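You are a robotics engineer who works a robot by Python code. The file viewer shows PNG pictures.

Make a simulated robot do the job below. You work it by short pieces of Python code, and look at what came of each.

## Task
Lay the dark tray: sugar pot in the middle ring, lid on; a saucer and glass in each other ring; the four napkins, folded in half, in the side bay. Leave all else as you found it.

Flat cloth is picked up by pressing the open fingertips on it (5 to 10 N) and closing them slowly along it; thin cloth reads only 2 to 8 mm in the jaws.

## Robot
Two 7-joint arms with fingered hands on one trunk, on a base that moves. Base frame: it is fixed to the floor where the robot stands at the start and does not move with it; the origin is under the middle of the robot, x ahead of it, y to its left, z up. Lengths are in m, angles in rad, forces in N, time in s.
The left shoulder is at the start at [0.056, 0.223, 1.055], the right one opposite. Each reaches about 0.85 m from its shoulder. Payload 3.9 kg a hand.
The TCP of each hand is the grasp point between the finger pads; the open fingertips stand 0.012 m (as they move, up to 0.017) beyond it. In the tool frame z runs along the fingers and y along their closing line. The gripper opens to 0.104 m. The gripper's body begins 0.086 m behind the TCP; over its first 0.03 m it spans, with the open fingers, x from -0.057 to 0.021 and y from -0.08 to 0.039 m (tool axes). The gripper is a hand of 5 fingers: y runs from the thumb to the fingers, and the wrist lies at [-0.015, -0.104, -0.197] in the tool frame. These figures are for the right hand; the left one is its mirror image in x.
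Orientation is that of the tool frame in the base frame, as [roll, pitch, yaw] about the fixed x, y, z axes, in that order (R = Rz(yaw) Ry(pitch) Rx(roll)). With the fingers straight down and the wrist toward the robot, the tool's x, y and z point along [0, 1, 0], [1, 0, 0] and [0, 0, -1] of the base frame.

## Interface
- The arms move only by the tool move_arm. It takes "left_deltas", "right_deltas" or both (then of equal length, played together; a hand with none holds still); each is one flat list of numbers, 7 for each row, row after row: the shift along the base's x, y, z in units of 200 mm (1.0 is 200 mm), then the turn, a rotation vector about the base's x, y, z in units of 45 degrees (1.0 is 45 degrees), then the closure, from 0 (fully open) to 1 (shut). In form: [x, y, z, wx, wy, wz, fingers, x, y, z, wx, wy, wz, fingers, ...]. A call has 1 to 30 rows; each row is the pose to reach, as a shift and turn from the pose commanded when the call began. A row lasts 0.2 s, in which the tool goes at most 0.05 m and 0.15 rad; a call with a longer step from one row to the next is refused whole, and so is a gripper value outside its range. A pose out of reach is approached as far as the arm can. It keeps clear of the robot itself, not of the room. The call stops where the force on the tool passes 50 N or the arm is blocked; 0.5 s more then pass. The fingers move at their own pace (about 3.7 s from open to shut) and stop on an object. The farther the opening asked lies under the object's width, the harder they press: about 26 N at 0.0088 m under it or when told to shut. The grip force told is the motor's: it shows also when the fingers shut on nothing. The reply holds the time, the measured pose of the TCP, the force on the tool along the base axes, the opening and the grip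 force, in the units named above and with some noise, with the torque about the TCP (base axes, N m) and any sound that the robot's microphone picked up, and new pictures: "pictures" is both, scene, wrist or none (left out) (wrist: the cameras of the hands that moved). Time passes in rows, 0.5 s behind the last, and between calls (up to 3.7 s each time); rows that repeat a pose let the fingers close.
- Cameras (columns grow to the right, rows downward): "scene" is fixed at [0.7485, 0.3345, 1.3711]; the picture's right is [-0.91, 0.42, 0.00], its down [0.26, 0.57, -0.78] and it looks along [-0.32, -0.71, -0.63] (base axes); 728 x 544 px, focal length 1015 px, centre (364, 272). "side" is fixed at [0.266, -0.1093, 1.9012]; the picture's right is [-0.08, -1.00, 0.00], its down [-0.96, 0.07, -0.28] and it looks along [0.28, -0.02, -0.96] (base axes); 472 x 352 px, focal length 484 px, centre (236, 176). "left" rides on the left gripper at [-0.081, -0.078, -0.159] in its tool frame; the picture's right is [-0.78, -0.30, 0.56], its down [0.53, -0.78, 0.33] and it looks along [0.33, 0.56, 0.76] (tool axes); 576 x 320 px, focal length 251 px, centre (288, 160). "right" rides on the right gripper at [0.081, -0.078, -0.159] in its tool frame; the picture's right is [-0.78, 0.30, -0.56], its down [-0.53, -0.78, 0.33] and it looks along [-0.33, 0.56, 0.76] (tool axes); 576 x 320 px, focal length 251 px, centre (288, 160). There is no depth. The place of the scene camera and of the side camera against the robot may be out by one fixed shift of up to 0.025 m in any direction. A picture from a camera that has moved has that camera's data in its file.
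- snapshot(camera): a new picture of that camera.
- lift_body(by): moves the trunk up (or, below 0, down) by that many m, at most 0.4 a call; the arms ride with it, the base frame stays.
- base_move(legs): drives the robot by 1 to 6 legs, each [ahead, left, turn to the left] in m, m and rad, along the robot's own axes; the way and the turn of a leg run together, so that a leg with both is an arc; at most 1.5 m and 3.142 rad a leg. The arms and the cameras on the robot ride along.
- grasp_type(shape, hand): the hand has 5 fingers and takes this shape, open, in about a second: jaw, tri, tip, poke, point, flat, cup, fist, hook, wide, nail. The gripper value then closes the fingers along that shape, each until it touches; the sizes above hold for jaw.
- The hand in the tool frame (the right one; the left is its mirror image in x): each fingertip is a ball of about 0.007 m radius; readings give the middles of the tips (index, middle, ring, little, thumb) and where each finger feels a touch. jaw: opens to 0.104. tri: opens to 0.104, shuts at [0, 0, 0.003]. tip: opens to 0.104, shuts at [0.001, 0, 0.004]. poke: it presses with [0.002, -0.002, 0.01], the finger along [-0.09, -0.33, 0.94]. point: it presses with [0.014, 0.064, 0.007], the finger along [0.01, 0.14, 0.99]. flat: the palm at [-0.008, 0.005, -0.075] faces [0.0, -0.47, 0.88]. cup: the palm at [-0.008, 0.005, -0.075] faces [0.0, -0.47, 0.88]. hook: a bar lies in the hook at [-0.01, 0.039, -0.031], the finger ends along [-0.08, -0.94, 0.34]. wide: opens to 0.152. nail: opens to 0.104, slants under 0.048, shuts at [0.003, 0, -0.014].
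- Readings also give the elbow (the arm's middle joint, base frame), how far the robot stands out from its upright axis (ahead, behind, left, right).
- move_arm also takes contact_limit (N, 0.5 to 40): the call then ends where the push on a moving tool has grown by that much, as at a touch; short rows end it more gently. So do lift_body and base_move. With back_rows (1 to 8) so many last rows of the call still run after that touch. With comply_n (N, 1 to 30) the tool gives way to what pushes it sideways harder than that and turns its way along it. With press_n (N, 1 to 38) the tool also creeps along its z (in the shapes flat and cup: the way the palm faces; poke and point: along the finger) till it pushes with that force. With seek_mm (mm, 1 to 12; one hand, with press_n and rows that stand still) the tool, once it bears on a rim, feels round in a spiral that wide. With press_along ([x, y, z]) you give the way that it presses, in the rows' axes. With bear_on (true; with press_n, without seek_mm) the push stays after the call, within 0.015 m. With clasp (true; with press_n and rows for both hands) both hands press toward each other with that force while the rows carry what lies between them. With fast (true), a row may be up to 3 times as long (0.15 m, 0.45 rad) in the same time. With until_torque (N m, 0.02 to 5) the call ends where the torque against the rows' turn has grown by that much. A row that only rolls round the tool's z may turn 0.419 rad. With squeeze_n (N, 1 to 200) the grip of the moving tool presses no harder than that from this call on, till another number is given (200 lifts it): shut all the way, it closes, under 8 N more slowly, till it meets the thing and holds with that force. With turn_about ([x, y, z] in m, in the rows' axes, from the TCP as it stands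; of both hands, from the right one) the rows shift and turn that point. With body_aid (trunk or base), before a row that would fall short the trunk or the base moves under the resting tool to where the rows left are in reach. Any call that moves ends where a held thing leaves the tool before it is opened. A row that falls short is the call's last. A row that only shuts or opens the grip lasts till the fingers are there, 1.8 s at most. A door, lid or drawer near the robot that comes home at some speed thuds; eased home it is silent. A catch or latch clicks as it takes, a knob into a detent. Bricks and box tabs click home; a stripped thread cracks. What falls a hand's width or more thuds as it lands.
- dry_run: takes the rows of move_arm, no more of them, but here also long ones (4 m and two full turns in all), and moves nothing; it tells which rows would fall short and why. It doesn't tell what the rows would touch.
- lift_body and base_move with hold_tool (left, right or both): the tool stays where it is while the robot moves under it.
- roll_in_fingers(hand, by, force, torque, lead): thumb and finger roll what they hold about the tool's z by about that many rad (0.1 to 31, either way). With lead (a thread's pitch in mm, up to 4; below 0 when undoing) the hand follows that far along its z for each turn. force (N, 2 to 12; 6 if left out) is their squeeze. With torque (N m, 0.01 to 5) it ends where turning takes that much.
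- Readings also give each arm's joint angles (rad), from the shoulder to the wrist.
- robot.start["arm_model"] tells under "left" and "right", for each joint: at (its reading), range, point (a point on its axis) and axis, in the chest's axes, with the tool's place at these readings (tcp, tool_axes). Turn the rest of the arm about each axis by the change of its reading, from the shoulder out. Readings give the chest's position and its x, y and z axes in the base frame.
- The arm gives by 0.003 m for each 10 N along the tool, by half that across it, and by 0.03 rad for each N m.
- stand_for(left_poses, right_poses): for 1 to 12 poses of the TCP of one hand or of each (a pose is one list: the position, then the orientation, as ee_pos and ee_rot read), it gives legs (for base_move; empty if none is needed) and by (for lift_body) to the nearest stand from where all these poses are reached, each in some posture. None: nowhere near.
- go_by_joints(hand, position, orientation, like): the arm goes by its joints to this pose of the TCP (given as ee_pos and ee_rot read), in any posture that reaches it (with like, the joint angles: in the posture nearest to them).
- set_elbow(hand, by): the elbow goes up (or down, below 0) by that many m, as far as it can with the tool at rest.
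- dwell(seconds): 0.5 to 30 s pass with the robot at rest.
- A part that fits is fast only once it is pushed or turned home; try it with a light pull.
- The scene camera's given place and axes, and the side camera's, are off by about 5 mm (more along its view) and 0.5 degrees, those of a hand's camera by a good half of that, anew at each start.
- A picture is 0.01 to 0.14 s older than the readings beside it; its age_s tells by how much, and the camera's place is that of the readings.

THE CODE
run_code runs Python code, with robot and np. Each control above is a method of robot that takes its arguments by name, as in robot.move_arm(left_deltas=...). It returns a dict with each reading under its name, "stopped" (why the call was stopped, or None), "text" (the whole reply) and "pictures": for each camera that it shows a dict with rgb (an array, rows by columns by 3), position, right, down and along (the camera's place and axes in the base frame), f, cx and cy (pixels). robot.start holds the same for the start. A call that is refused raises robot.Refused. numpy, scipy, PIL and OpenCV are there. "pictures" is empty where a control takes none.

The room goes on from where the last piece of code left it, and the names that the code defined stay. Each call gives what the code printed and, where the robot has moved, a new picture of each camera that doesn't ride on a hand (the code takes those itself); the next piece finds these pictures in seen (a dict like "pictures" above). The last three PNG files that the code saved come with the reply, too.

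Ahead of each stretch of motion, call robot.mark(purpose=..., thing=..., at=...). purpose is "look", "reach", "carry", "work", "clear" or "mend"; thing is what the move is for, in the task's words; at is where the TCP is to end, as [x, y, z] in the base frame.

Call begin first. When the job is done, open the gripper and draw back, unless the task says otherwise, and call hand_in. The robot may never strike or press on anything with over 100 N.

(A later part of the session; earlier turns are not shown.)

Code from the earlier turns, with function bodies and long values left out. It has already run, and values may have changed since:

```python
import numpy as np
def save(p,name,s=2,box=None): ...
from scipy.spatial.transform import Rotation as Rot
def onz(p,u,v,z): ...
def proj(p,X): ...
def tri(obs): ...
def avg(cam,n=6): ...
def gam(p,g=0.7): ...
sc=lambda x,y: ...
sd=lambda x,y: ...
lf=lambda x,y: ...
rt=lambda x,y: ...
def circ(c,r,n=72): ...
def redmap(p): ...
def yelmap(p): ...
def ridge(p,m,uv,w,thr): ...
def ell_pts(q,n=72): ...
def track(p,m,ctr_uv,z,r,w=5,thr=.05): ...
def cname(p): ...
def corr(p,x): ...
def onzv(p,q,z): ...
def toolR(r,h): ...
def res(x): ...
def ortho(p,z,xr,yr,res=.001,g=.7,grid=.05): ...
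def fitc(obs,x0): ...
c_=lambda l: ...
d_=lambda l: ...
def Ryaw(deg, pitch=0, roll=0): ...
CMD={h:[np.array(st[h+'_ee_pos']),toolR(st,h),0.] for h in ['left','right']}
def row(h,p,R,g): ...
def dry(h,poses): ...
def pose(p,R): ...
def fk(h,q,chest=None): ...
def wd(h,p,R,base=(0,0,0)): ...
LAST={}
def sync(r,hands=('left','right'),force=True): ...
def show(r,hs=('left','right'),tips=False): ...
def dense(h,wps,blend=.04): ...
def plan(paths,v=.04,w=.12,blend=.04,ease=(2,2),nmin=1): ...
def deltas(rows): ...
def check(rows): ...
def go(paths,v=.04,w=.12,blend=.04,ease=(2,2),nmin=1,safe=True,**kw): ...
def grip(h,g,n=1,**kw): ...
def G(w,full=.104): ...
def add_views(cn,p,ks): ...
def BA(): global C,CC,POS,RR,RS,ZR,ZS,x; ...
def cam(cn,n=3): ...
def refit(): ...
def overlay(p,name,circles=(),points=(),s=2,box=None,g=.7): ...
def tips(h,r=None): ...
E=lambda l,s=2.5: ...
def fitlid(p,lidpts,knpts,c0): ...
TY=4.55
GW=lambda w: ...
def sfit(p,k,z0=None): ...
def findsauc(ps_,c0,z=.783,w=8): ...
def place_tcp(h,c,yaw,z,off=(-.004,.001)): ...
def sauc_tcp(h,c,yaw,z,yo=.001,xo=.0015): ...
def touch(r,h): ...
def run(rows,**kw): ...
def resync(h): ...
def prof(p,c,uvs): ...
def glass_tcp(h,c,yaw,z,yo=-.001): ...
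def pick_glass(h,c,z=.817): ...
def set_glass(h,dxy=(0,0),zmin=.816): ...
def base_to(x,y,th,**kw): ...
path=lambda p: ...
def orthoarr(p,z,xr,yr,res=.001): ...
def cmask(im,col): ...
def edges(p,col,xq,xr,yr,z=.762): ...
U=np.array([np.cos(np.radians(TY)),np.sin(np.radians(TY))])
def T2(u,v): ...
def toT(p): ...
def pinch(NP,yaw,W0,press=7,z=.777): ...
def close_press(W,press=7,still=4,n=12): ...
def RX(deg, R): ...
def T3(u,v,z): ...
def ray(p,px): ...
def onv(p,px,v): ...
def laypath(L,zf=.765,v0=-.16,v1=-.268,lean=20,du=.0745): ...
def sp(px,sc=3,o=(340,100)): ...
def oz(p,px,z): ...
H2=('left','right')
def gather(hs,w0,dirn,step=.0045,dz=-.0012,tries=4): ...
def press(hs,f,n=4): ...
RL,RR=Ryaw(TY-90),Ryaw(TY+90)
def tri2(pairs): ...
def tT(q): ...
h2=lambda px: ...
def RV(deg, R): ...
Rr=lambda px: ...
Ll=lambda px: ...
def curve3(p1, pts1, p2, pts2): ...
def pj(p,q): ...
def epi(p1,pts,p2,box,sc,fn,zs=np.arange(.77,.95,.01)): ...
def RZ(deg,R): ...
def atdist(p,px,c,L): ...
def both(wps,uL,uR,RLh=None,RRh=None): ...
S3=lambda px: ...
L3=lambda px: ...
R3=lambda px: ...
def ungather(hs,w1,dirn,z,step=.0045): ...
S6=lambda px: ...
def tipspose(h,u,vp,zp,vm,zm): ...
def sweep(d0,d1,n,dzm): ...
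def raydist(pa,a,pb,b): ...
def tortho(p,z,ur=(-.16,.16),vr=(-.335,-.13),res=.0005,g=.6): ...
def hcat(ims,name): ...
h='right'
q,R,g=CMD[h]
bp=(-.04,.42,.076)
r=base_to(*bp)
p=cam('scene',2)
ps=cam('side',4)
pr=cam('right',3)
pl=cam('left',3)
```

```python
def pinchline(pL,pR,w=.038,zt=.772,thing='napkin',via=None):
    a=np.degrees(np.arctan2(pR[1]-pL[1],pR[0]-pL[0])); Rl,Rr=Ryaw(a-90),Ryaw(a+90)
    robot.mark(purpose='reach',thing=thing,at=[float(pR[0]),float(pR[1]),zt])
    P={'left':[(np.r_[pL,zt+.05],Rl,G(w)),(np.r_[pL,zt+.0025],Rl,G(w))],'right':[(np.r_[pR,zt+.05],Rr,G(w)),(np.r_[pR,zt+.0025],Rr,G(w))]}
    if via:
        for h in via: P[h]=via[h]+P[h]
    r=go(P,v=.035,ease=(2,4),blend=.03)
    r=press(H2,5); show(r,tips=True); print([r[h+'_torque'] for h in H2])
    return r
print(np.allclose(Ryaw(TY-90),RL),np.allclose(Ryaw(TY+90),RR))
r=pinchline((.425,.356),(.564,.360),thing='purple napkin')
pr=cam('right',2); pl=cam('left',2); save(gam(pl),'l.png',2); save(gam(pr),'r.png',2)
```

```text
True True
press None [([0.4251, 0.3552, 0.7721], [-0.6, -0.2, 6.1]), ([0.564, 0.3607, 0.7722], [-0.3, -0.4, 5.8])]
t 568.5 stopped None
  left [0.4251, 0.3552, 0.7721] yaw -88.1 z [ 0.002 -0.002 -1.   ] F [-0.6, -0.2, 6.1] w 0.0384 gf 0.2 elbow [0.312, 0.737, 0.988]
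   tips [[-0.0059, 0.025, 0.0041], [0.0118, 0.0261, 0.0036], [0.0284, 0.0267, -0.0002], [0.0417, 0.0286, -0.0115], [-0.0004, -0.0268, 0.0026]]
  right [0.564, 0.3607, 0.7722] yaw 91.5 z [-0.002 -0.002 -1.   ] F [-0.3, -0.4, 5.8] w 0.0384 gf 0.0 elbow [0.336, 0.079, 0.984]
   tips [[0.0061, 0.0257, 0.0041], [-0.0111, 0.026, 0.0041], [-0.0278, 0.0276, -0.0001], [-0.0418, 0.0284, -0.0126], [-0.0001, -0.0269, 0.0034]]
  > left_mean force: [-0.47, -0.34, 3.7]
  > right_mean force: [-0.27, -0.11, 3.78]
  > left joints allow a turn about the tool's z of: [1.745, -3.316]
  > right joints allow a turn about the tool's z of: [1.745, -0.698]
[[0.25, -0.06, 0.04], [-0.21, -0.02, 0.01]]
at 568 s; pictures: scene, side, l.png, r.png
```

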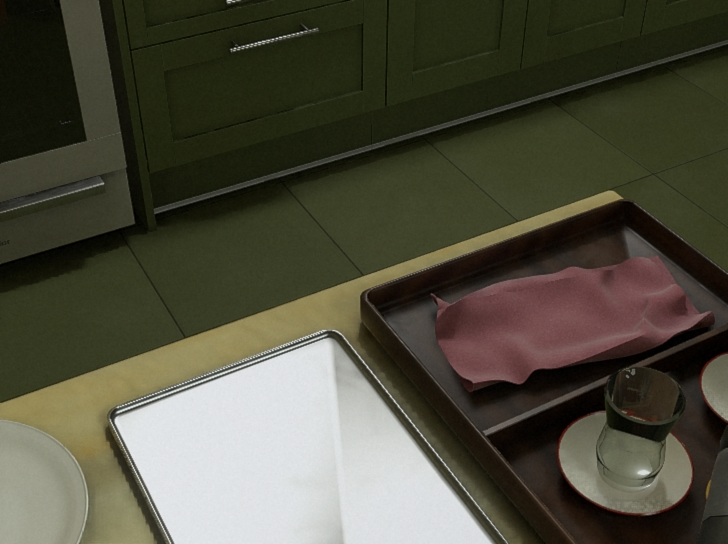

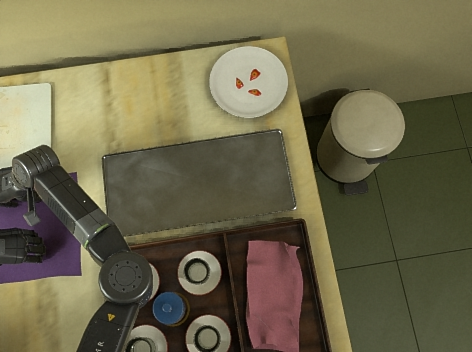

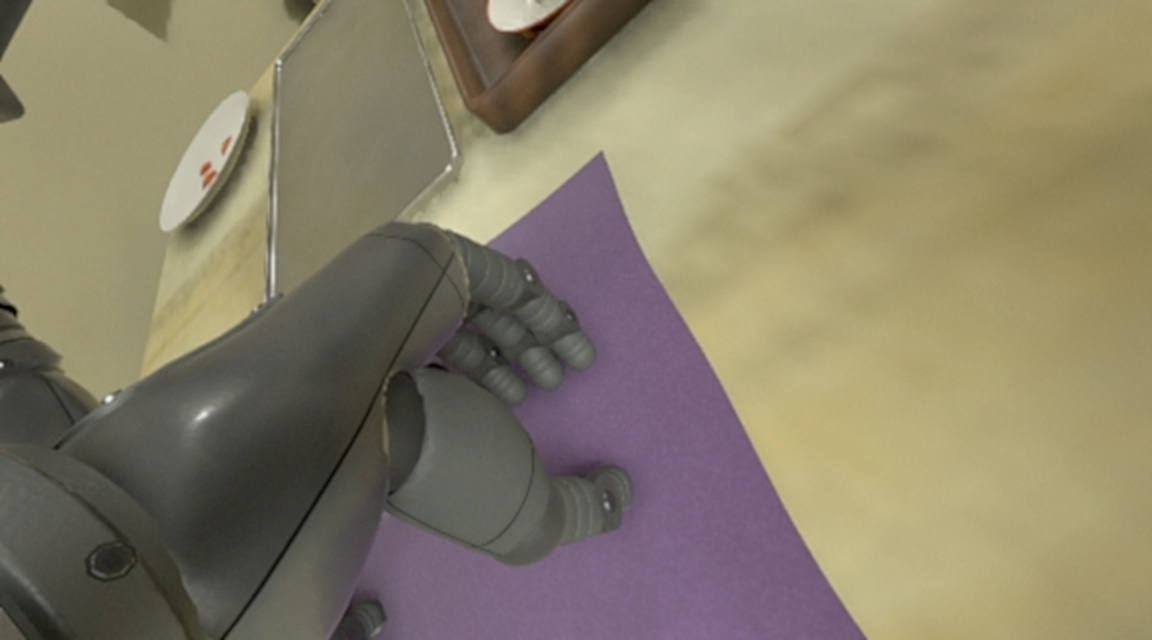

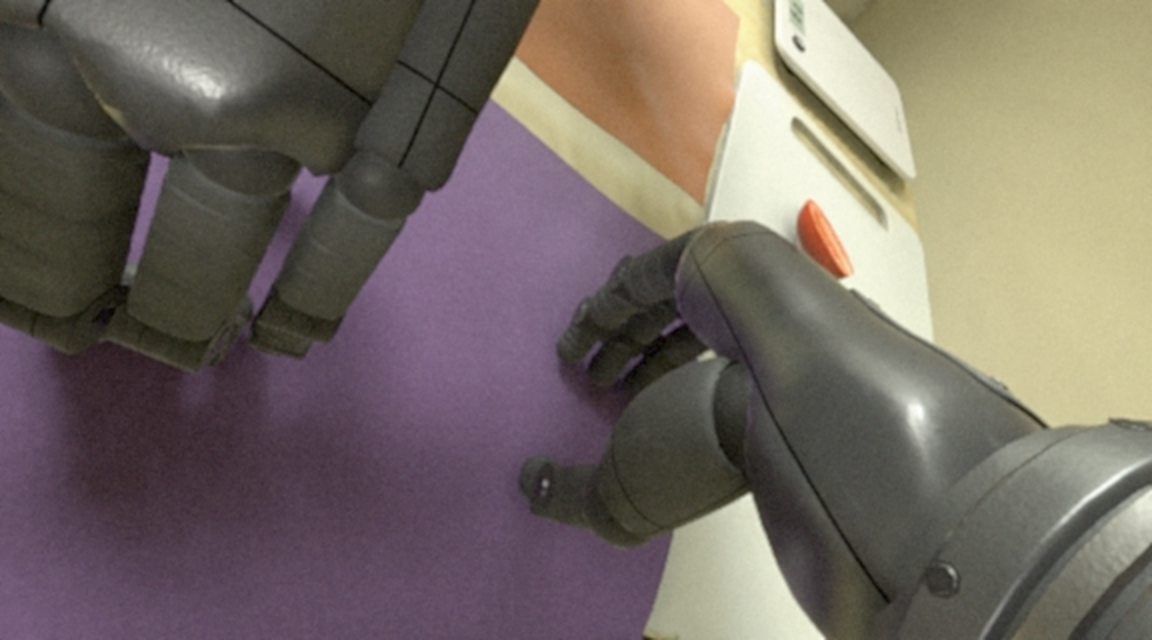

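```python
robot.mark(purpose='work',thing='purple napkin',at=[.564,.360,.772])
def tilt(h,deg):  # toward the fingers, about the tool's x
    R=CMD[h][1]; return R@Rot.from_rotvec([np.radians(deg),0,0]).as_matrix()
for h in H2:
    R=tilt(h,1.5); print(h,(R@[0,.026,0])[2])
rows={h:[(CMD[h][0]-[0,0,.0005],tilt(h,1.6),CMD[h][2])]*2 for h in H2}
r=run(rows,press_n=6); show(r,tips=True); print([r[h+'_torque'] for h in H2])
```

```text
left -0.0006806006560047019
right -0.0006806006560047019
t 569.4 stopped None
  left [0.4248, 0.3552, 0.7722] yaw -88.0 z [ 0.004  0.018 -1.   ] F [0.0, -1.4, 5.0] w 0.0384 gf 0.0 elbow [0.313, 0.734, 0.991]
   tips [[-0.0059, 0.025, 0.0041], [0.0118, 0.0261, 0.0036], [0.0284, 0.0267, -0.0002], [0.0417, 0.0286, -0.0115], [-0.0004, -0.0268, 0.0026]]
  right [0.5638, 0.3621, 0.7724] yaw 91.5 z [ 0.002 -0.016 -1.   ] F [-0.7, 0.6, 7.6] w 0.0346 gf 0.0 elbow [0.337, 0.08, 0.985]
   tips [[0.0059, 0.0247, 0.0042], [-0.0115, 0.0248, 0.0045], [-0.0276, 0.0235, 0.001], [-0.0417, 0.0256, -0.0118], [0.0003, -0.0227, 0.0032]]
  > right_touch: [[0.0103, 0.0259, 0.0117], -, -, -, -]
  > left joints allow a turn about the tool's z of: [1.571, -3.316]
  > right joints allow a turn about the tool's z of: [1.571, -0.698]
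[[-0.13, -0.03, 0.02], [0.24, 0.01, 0.0]]
at 569 s; pictures: scene, side
```

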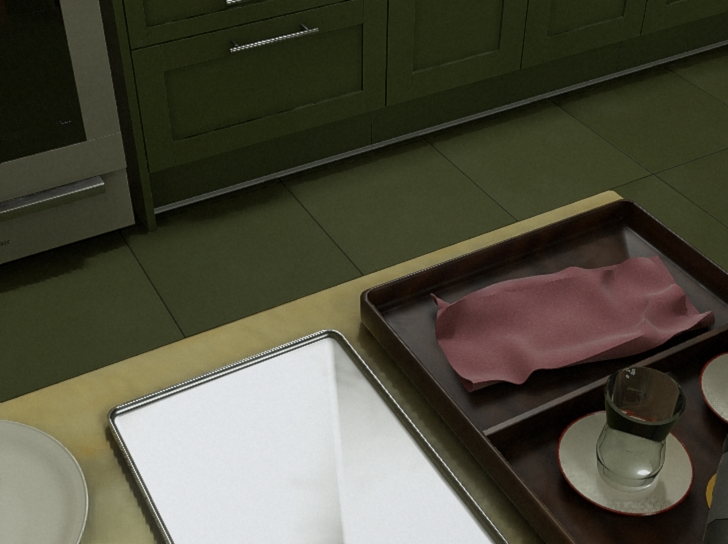

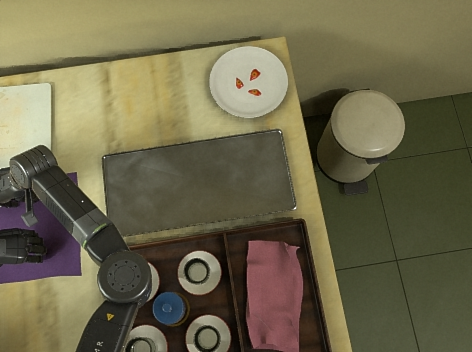

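```python
for h in H2: 
    R=tilt(h,-.75); rows[h]=[(CMD[h][0],R,G(.036))]
r=run(rows); print([(r[h+'_torque'],r[h+'_ft_force']) for h in H2])
r=gather(H2,.036,[0,0,0]); show(r,tips=True)
pr=cam('right',2); pl=cam('left',2); save(gam(pl),'l.png',2); save(gam(pr),'r.png',2)
```

```text
[([-0.16, -0.02, 0.04], [0.1, -1.3, 5.0]), ([0.14, 0.0, 0.02], [-0.6, 1.1, 5.9])]
gather stopped in row 2 (right hand): the held thing left the tool; the commanded pose is now the measured one [(0.0247, -0.8), (0.0266, 3.1)]
gather stopped in row 5 (right hand): the held thing left the tool; the commanded pose is now the measured one [(0.0046, -0.1), (0.0042, 0.6)]
gather None [(0.0, 3.3), (0.0, 2.4)]
t 575.4 stopped None
  left [0.4245, 0.3543, 0.7723] yaw -88.3 z [ 0.003  0.004 -1.   ] F [-2.0, -0.4, 3.3] w 0.0 gf 25.5 elbow [0.312, 0.736, 0.988]
   tips [[-0.0038, 0.0052, 0.005], [0.0109, 0.0024, 0.0038], [0.0281, -0.0005, 0.0005], [0.043, 0.0021, -0.0121], [0.0007, -0.0021, 0.003]]
  right [0.5644, 0.3622, 0.7722] yaw 91.5 z [ 0.007 -0.008 -1.   ] F [0.9, -0.3, 2.4] w 0.0 gf 26.2 elbow [0.336, 0.079, 0.984]
   tips [[0.0075, 0.0049, 0.0049], [-0.0115, -0.0004, 0.0034], [-0.0279, -0.0011, 0.0008], [-0.043, 0.0021, -0.0119], [-0.0011, -0.0009, 0.0031]]
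  > left_mean force: [-0.06, -1.57, 2.44]
  > right_mean force: [0.59, 0.96, 3.23]
  > left joints allow a turn about the tool's z of: [1.571, -3.316]
  > right joints allow a turn about the tool's z of: [1.745, -0.873]
at 578 s; pictures: scene, side, l.png, r.png
```

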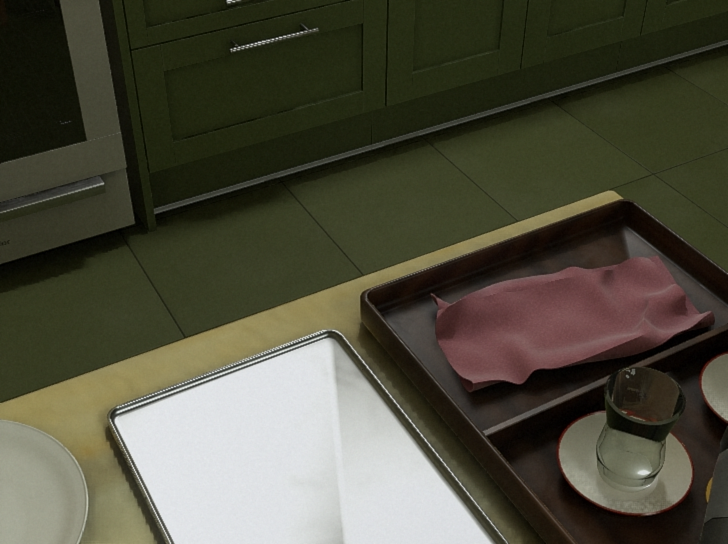

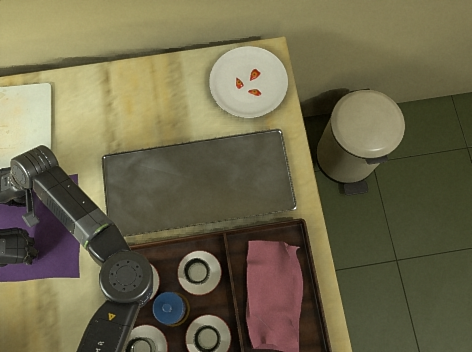

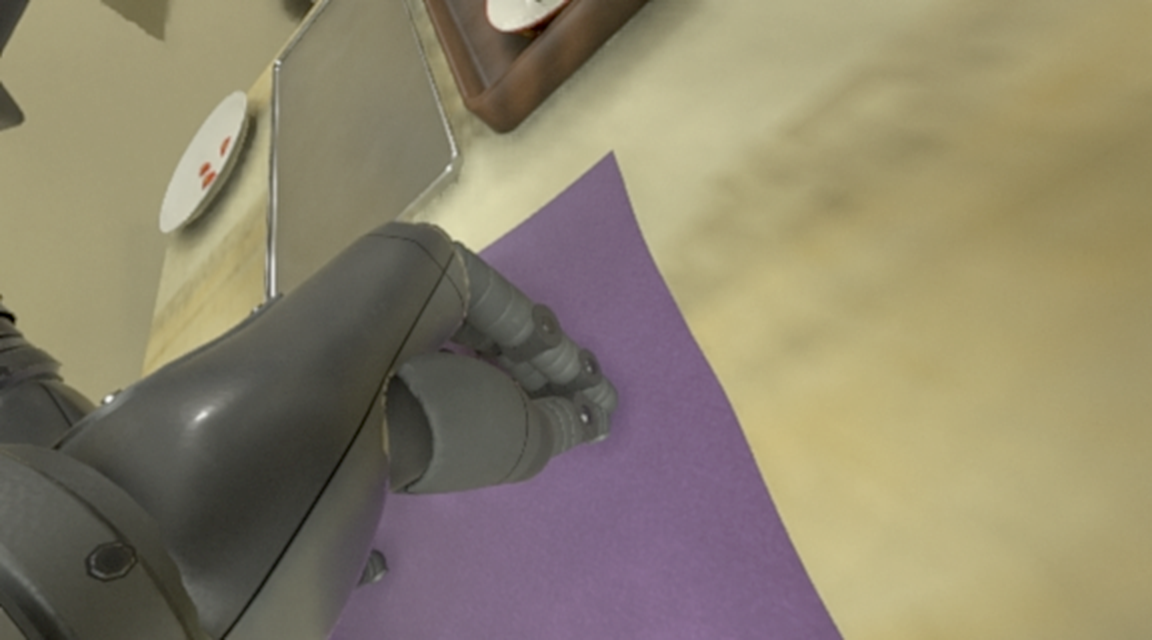

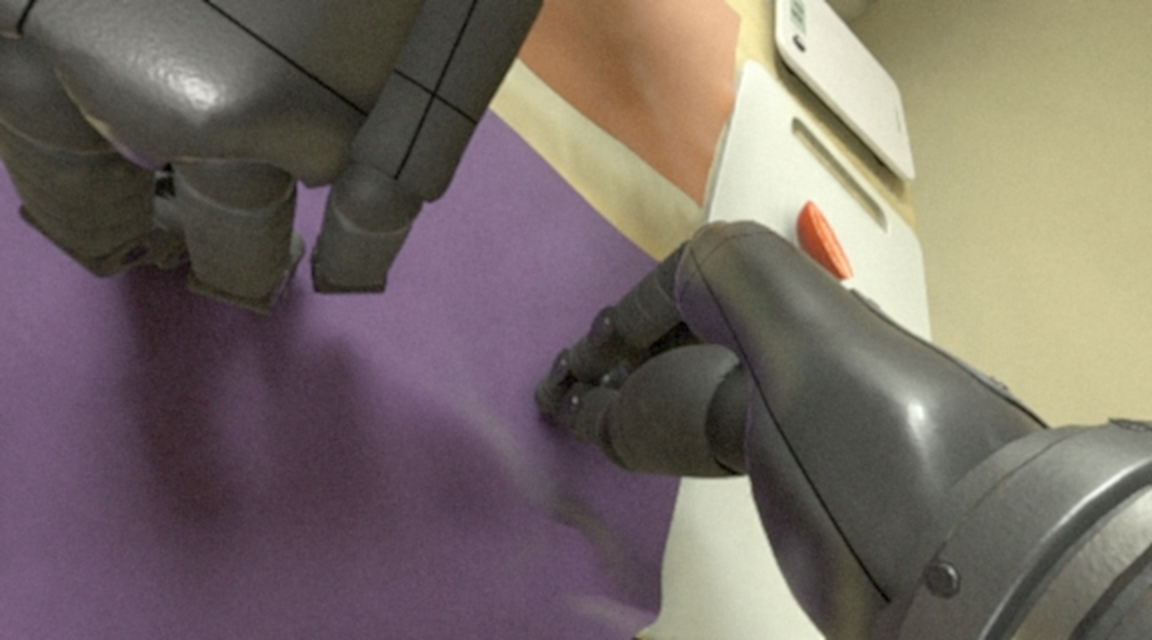

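```python
robot.mark(purpose='mend',thing='purple napkin',at=[.564,.360,.775])
resync('left'); resync('right')
aP=1.6
Rl,Rr=Ryaw(aP-90),Ryaw(aP+90)
def tl(R,deg): return R@Rot.from_rotvec([np.radians(deg),0,0]).as_matrix()
rows={}
for h,R,q in (('left',Rl,(.425,.356)),('right',Rr,(.564,.360))):
    rows[h]=[(np.r_[q,.778],tl(R,.3),1)]+[(np.r_[q,.779],tl(R,.3),G(.044))]
r=run(rows); show(r)
pr=cam('right',3); pl=cam('left',3); ps=cam('side',3)
hcat([ortho(q,.762,(.33,.68),(.18,.55),.001) for q in (pl,pr,ps)],'o.png')
edges(pl,'purple',[.39,.42,.46],(.3,.68),(.18,.55))
edges(pr,'purple',[.46,.5,.54,.565,.59],(.3,.68),(.18,.55))
edges(ps,'purple',[.39,.42,.46,.565,.59],(.3,.68),(.18,.40))
```

```text
t 579.7 stopped None
  left [0.4258, 0.3564, 0.7768] yaw -88.3 z [ 0.003  0.006 -1.   ] F [-0.6, -0.7, -1.1] w 0.0243 gf 0.1 elbow [0.312, 0.738, 0.991]
  right [0.5631, 0.3601, 0.7767] yaw 91.5 z [-0.002 -0.002 -1.   ] F [-0.2, 0.2, -1.0] w 0.0239 gf 0.1 elbow [0.335, 0.076, 0.985]
  > left joints allow a turn about the tool's z of: [1.745, -3.316]
  > right joints allow a turn about the tool's z of: [1.745, -0.873]
   0.39 0.241 0.439 0.34
   0.42 0.242 0.432 0.337
   0.46 0.328 0.422 0.375
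   0.46 0.249 0.329 0.289
   0.5 0.261 0.469 0.365
   0.54 0.273 0.465 0.369
   0.565 0.281 0.464 0.3725
   0.59 0.289 0.409 0.349
   0.39 0.239 0.4 0.3195
   0.42 0.239 0.321 0.28
   0.46 0.241 0.272 0.2565
   0.565 0.382 0.396 0.389
   0.59
at 580 s; pictures: scene, side, o.png
```

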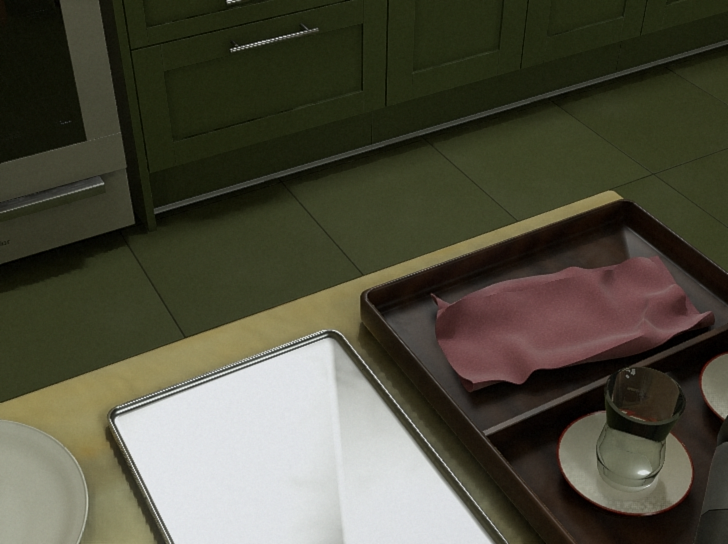

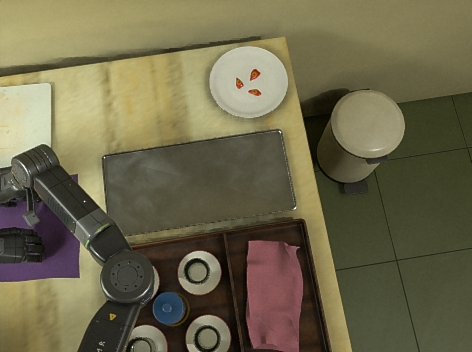

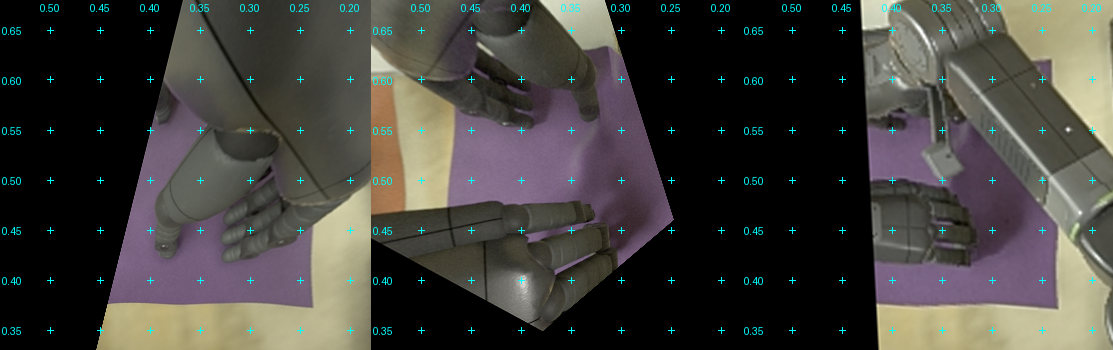

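```python
def ramp(hs,w0,step=.005,sink=.0012):
    n=int(np.ceil(w0/step)); ws=list(np.linspace(w0,0,n+1)[1:])+[0]*3
    rows={h:[(CMD[h][0]-[0,0,sink*min(1,(i+1)/n)]+np.r_[U[:2],0]*.00015*(i+1),CMD[h][1],G(x)) for i,x in enumerate(ws)] for h in hs}
    r=run(rows); print('ramp',r['stopped'],[(r[h+'_grip_width'],r[h+'_gripper_force'],r[h+'_ft_force'][2]) for h in hs]); return r
Rl,Rr=tl(Ryaw(-1-90),.3),tl(Ryaw(-1+90),.3)
r=go({'left':[((.425,.358,.777),Rl,G(.044)),((.425,.358,.7738),Rl,G(.044))],'right':[((.562,.349,.777),Rr,G(.044)),((.562,.349,.7738),Rr,G(.044))]},v=.008,ease=(0,1),blend=.002)
r=press(H2,5); print([(r[h+'_torque'],r[h+'_grip_width']) for h in H2])
r=ramp(H2,.044); show(r,tips=True)
pr=cam('right',2); pl=cam('left',2); save(gam(pl),'l.png',2); save(gam(pr),'r.png',2)
```

```text
press None [([0.4246, 0.3574, 0.7719], [-1.3, -0.8, 5.9]), ([0.5607, 0.3488, 0.7717], [-0.4, -0.2, 5.5])]
[([-0.1, 0.02, -0.04], 0.0441), ([0.06, 0.0, 0.01], 0.0384)]
ramp None [(0.0076, 25.8, 8.4), (0.0049, 26.3, 8.1)]
t 585.9 stopped None
  left [0.4265, 0.3582, 0.7721] yaw -90.9 z [ 0.002  0.002 -1.   ] F [-2.0, 0.0, 8.4] w 0.0076 gf 25.8 elbow [0.312, 0.736, 0.985]
   tips [[-0.0056, 0.013, 0.0046], [0.0104, 0.0088, 0.0022], [0.0269, 0.0077, 0.0004], [0.0422, 0.0111, -0.0124], [-0.0021, 0.0005, -0.001]]
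  right [0.5642, 0.3498, 0.7722] yaw 89.0 z [ 0.002  0.006 -1.   ] F [1.4, -0.2, 8.1] w 0.0049 gf 26.3 elbow [0.331, 0.067, 0.982]
   tips [[0.0097, 0.0113, 0.0045], [-0.0109, 0.0054, 0.0008], [-0.0272, 0.005, -0.0004], [-0.0437, 0.0064, -0.0118], [0.0029, -0.0008, -0.0001]]
  > left joints allow a turn about the tool's z of: [1.745, -3.316]
  > right joints allow a turn about the tool's z of: [1.745, -0.873]
at 586 s; pictures: scene, side, l.png, r.png
```

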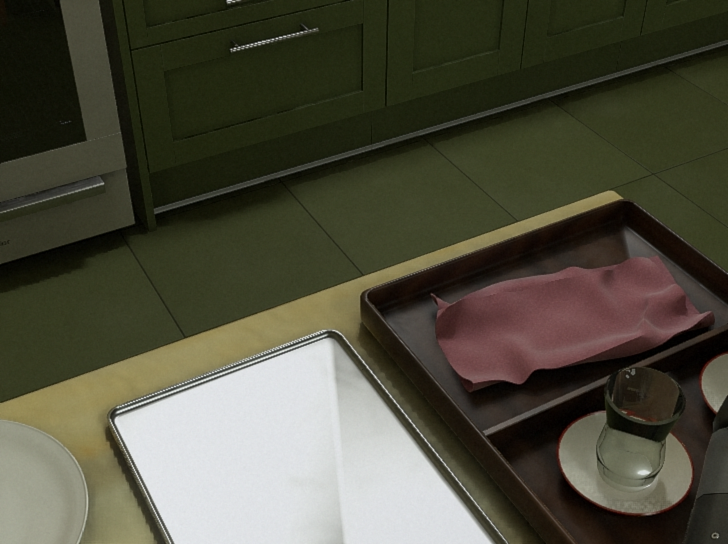

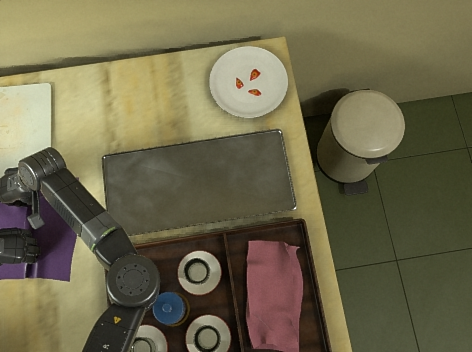

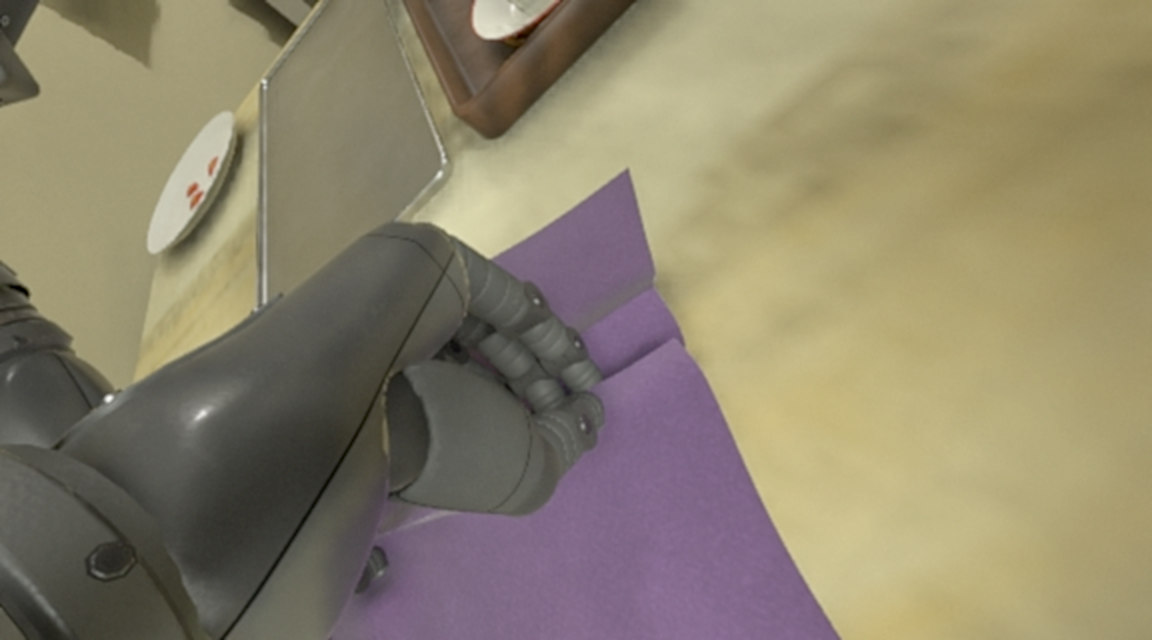

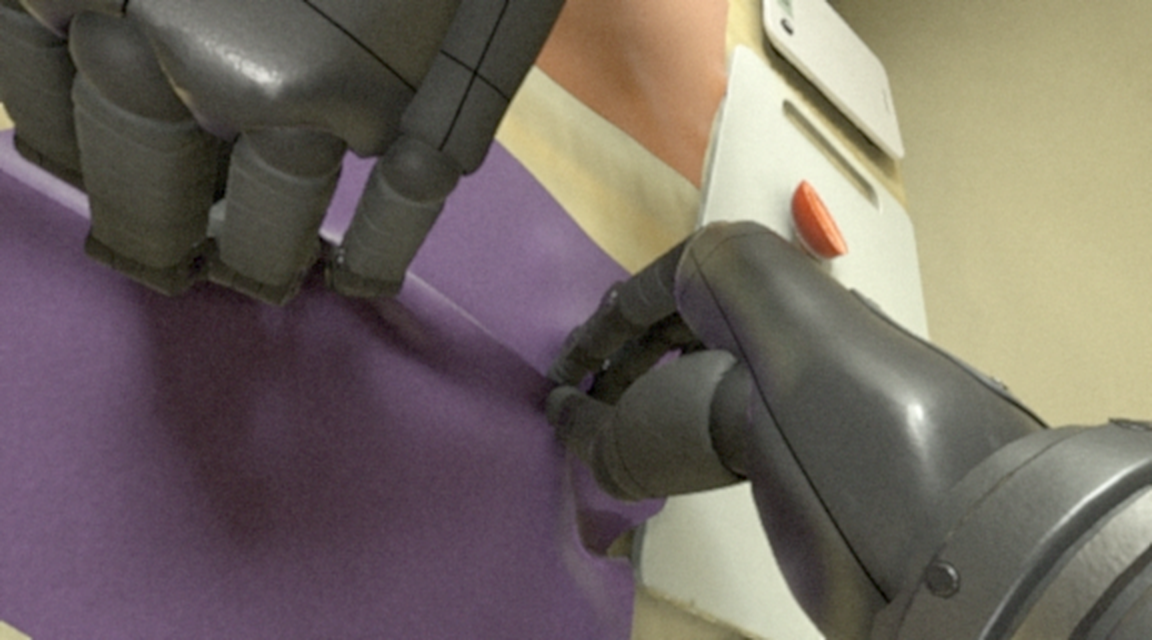

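```python
BAY=(-.1173,-.0846,.076)
def carrypose(du,v=-.385,z=1.0):
    b=LAST['r']['robot x, y, heading']; Rz_=Rot.from_euler('z',b[2]-BAY[2]).as_matrix()
    f=lambda q: Rz_@(q-np.r_[BAY[:2],0])+np.r_[b[:2],0]
    return {'left':(f(T3(-du,v,z)),Rz_@RL,1),'right':(f(T3(du,v,z)),Rz_@RR,1)}
d=np.linalg.norm(CMD['left'][0]-CMD['right'][0]); print(d)
C=carrypose(d/2,-.36); print({h:C[h][0] for h in H2})
robot.mark(purpose='carry',thing='purple napkin',at=[float(x) for x in T3(d/2,-.2,.795)])
P={}
for h in H2:
    q,R,g=CMD[h]; P[h]=[(q+[0,0,.04],R,1),(q+[-.005,0,.135],R,1),((q+C[h][0])/2*[1,1,0]+[0,0,.99],C[h][1],1),C[h]]
r=go(P,v=.028,ease=(5,4),blend=.04); show(r)
pr=cam('right',2); pl=cam('left',2); save(gam(pl),'l.png',2); save(gam(pr),'r.png',2)
```

```text
0.1363715879499832
{'left': array([0.3278642 , 0.15167116, 1.        ]), 'right': array([0.46387841, 0.16153754, 1.        ])}
t 590.4 stopped None
  left [0.329, 0.1519, 0.9981] yaw -85.7 z [-0.003  0.001 -1.   ] F [1.4, -0.7, -1.3] w 0.0027 gf 26.1 elbow [0.303, 0.561, 1.175]
  right [0.4637, 0.1608, 0.9969] yaw 94.0 z [ 0.002  0.004 -1.   ] F [-1.6, 0.2, -0.6] w 0.0004 gf 26.2 elbow [0.238, -0.066, 1.07]
  > left joints allow a turn about the tool's z of: [0.524, -0.524]
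  > right joints allow a turn about the tool's z of: [1.745, -1.745]
at 591 s; pictures: scene, side, l.png, r.png
```

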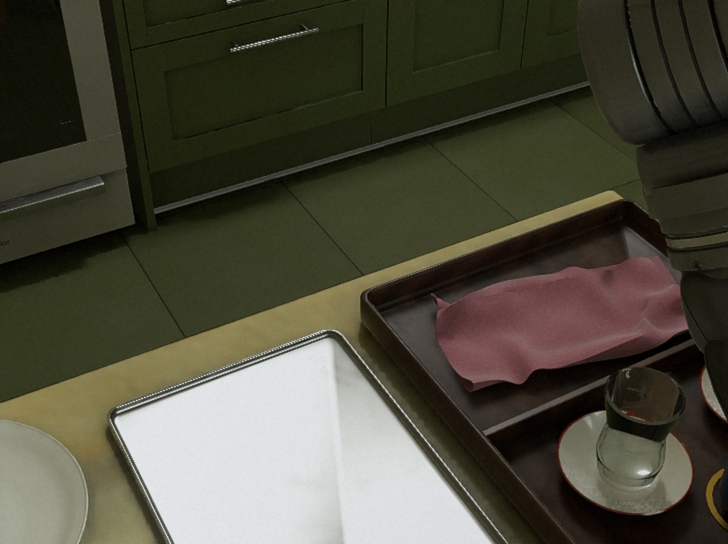

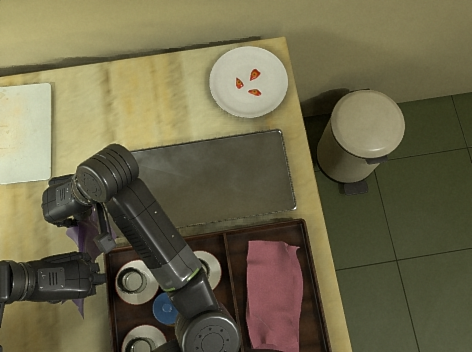

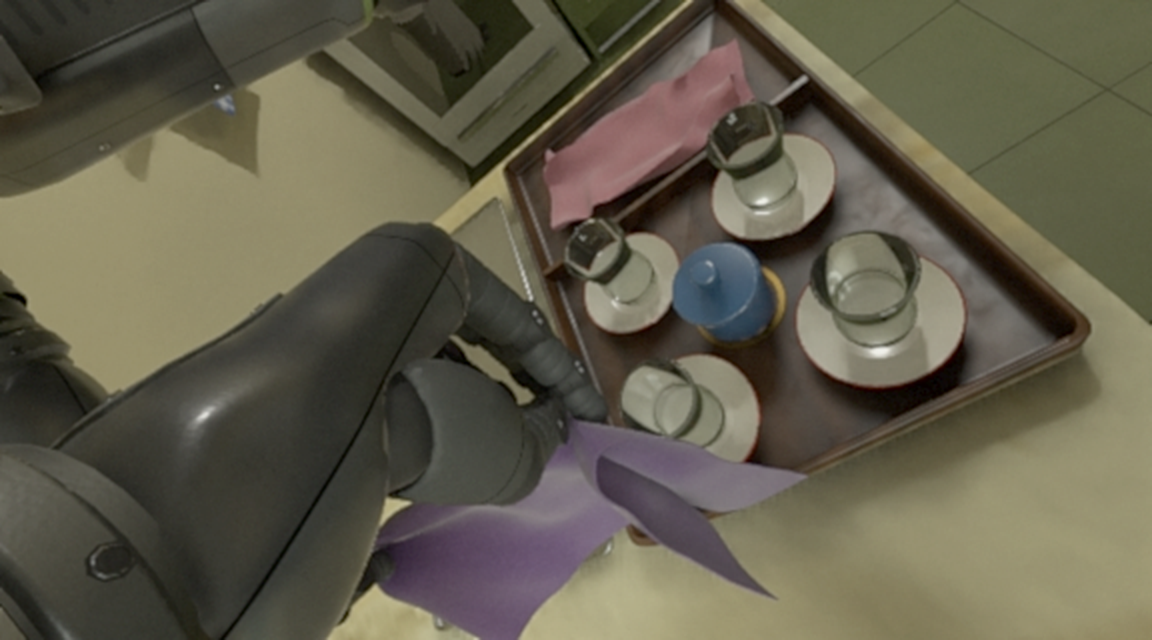

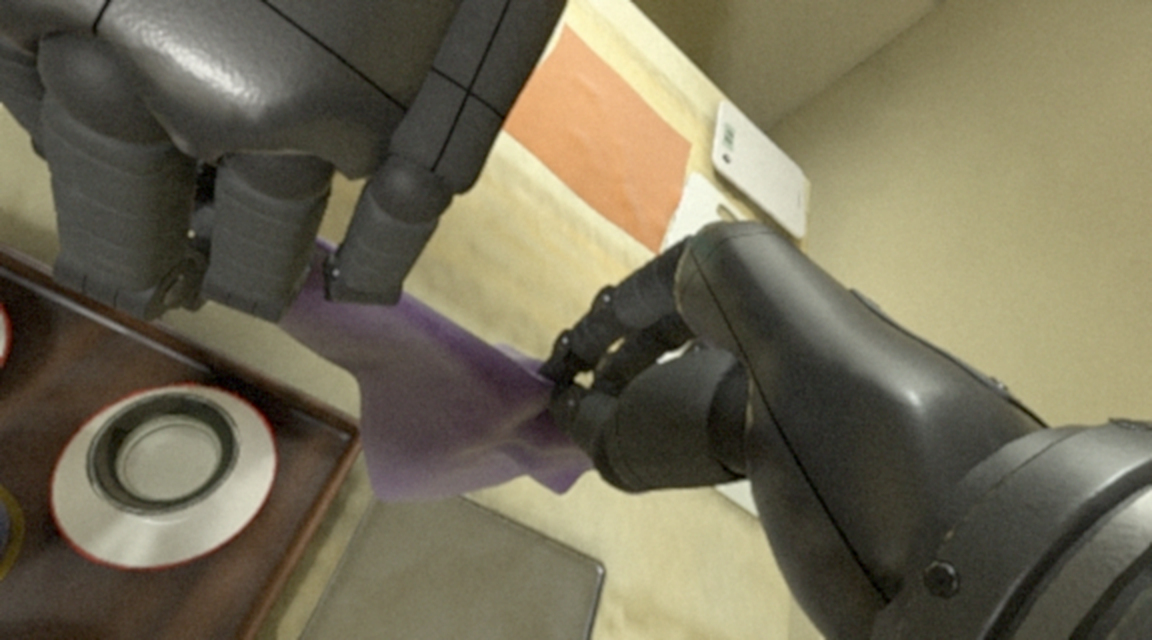

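```python
r=base_to(*BAY); show(r)
print([tT(CMD[h][0]) for h in H2])
p=cam('scene',3); save(gam(p,.55),'a.png',2,(300,0,728,400))
pr=cam('right',2); pl=cam('left',2); save(gam(pl),'l.png',2); save(gam(pr),'r.png',2)
```

```text
base [-0.1169, -0.0771, 0.077] None
t 595.1 stopped None
  left [0.2448, -0.3321, 0.9974] yaw -85.4 z [-0.004  0.001 -1.   ] F [1.5, -0.7, -0.8] w 0.0027 gf 25.8 elbow [0.216, 0.077, 1.174]
  right [0.3799, -0.3227, 0.997] yaw 94.3 z [-0.     0.004 -1.   ] F [-2.0, 0.1, -0.5] w 0.0004 gf 26.3 elbow [0.156, -0.55, 1.07]
[array([-0.0684, -0.3506,  0.9974]), array([ 0.067 , -0.3519,  0.997 ])]
at 600 s; pictures: scene, side, a.png, l.png, r.png
```

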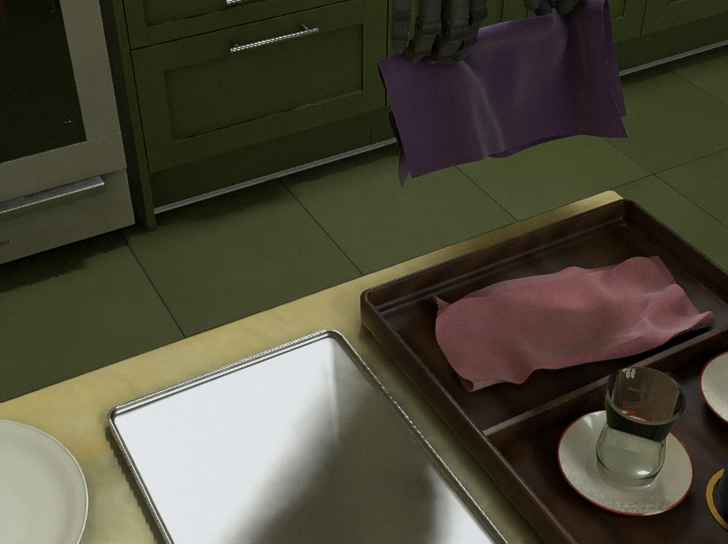

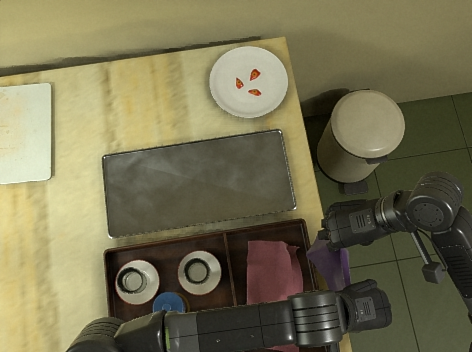

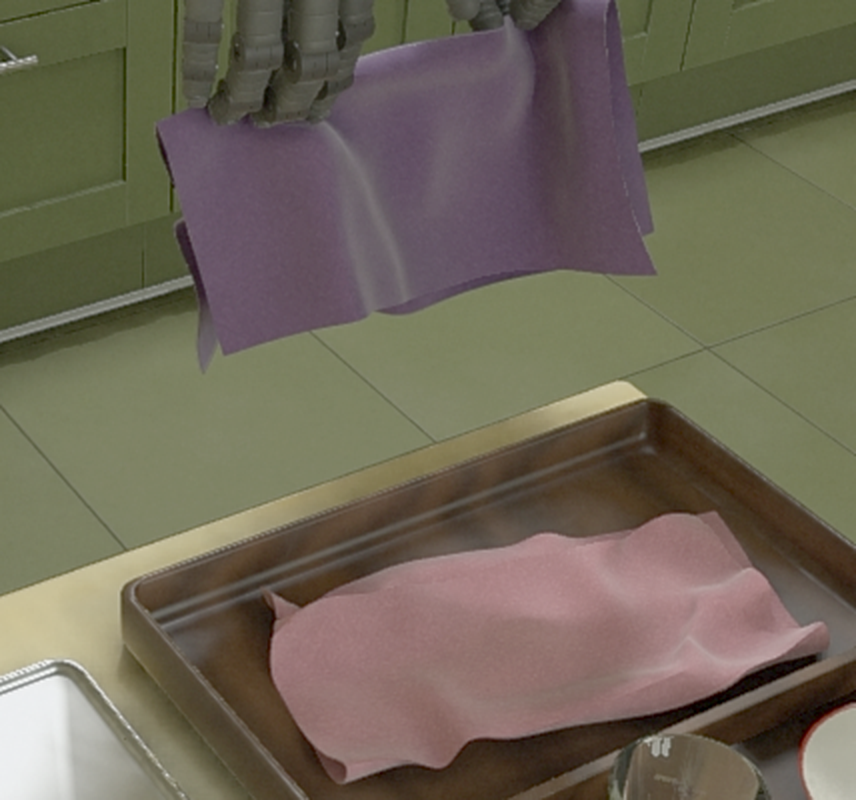

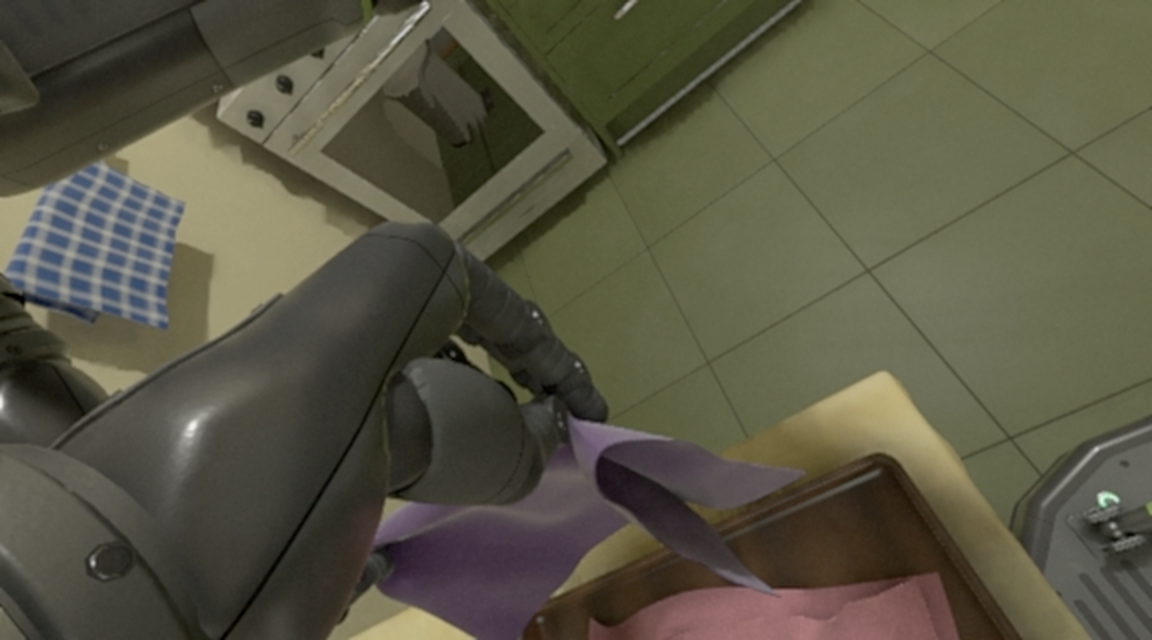

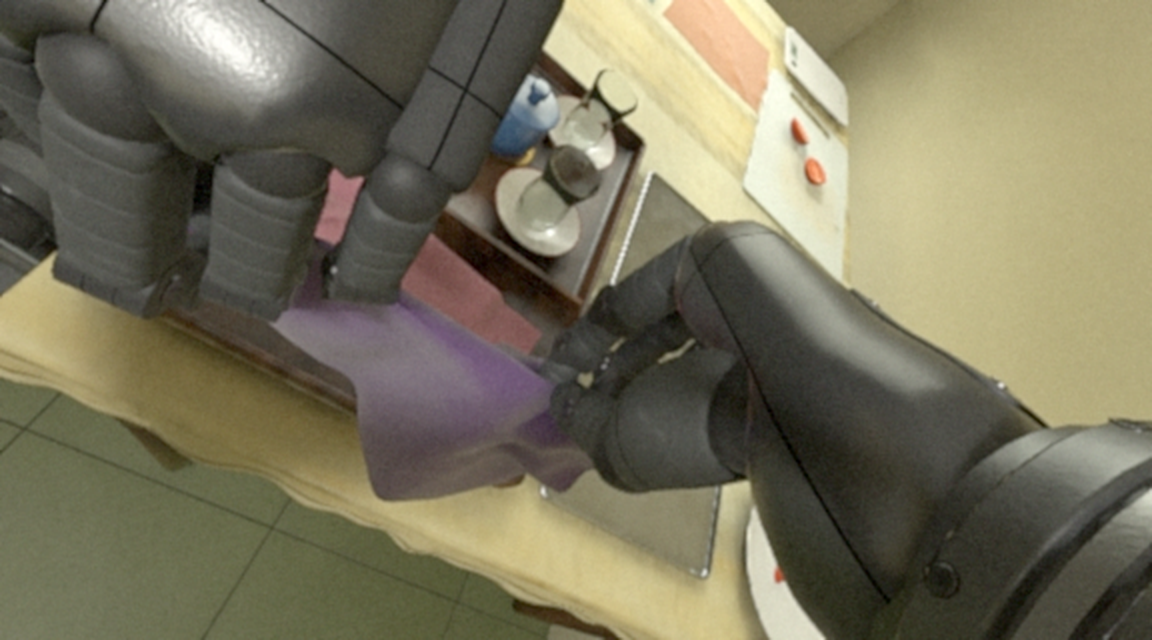

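```python
du=.0677
P=both([(-.40,.93,0),(-.402,.845,-4),(-.35,.822,-8),(-.30,.818,-10),(-.245,.822,-10)],-du-.002,du-.002)
r=go(P,v=.026,ease=(2,2),blend=.025); show(r)
p=cam('scene',3); save(gam(p,.55),'a.png',3,(340,100,728,450))
pr=cam('right',2); pl=cam('left',2); save(gam(pl),'l.png',2); save(gam(pr),'r.png',2)
```

```text
t 606.7 stopped None
  left [0.2351, -0.2262, 0.822] yaw -85.4 z [ 0.016 -0.173 -0.985] F [2.1, -0.6, -0.8] w 0.0023 gf 26.0 elbow [0.237, 0.216, 1.0]
  right [0.3698, -0.2155, 0.822] yaw 94.6 z [ 0.014 -0.173 -0.985] F [-2.4, 0.0, -0.6] w 0.0004 gf 26.1 elbow [0.192, -0.512, 1.014]
  > left joints allow a turn about the tool's z of: [1.571, -2.443]
  > right joints allow a turn about the tool's z of: [1.745, -2.443]
at 607 s; pictures: scene, side, a.png, l.png, r.png
```

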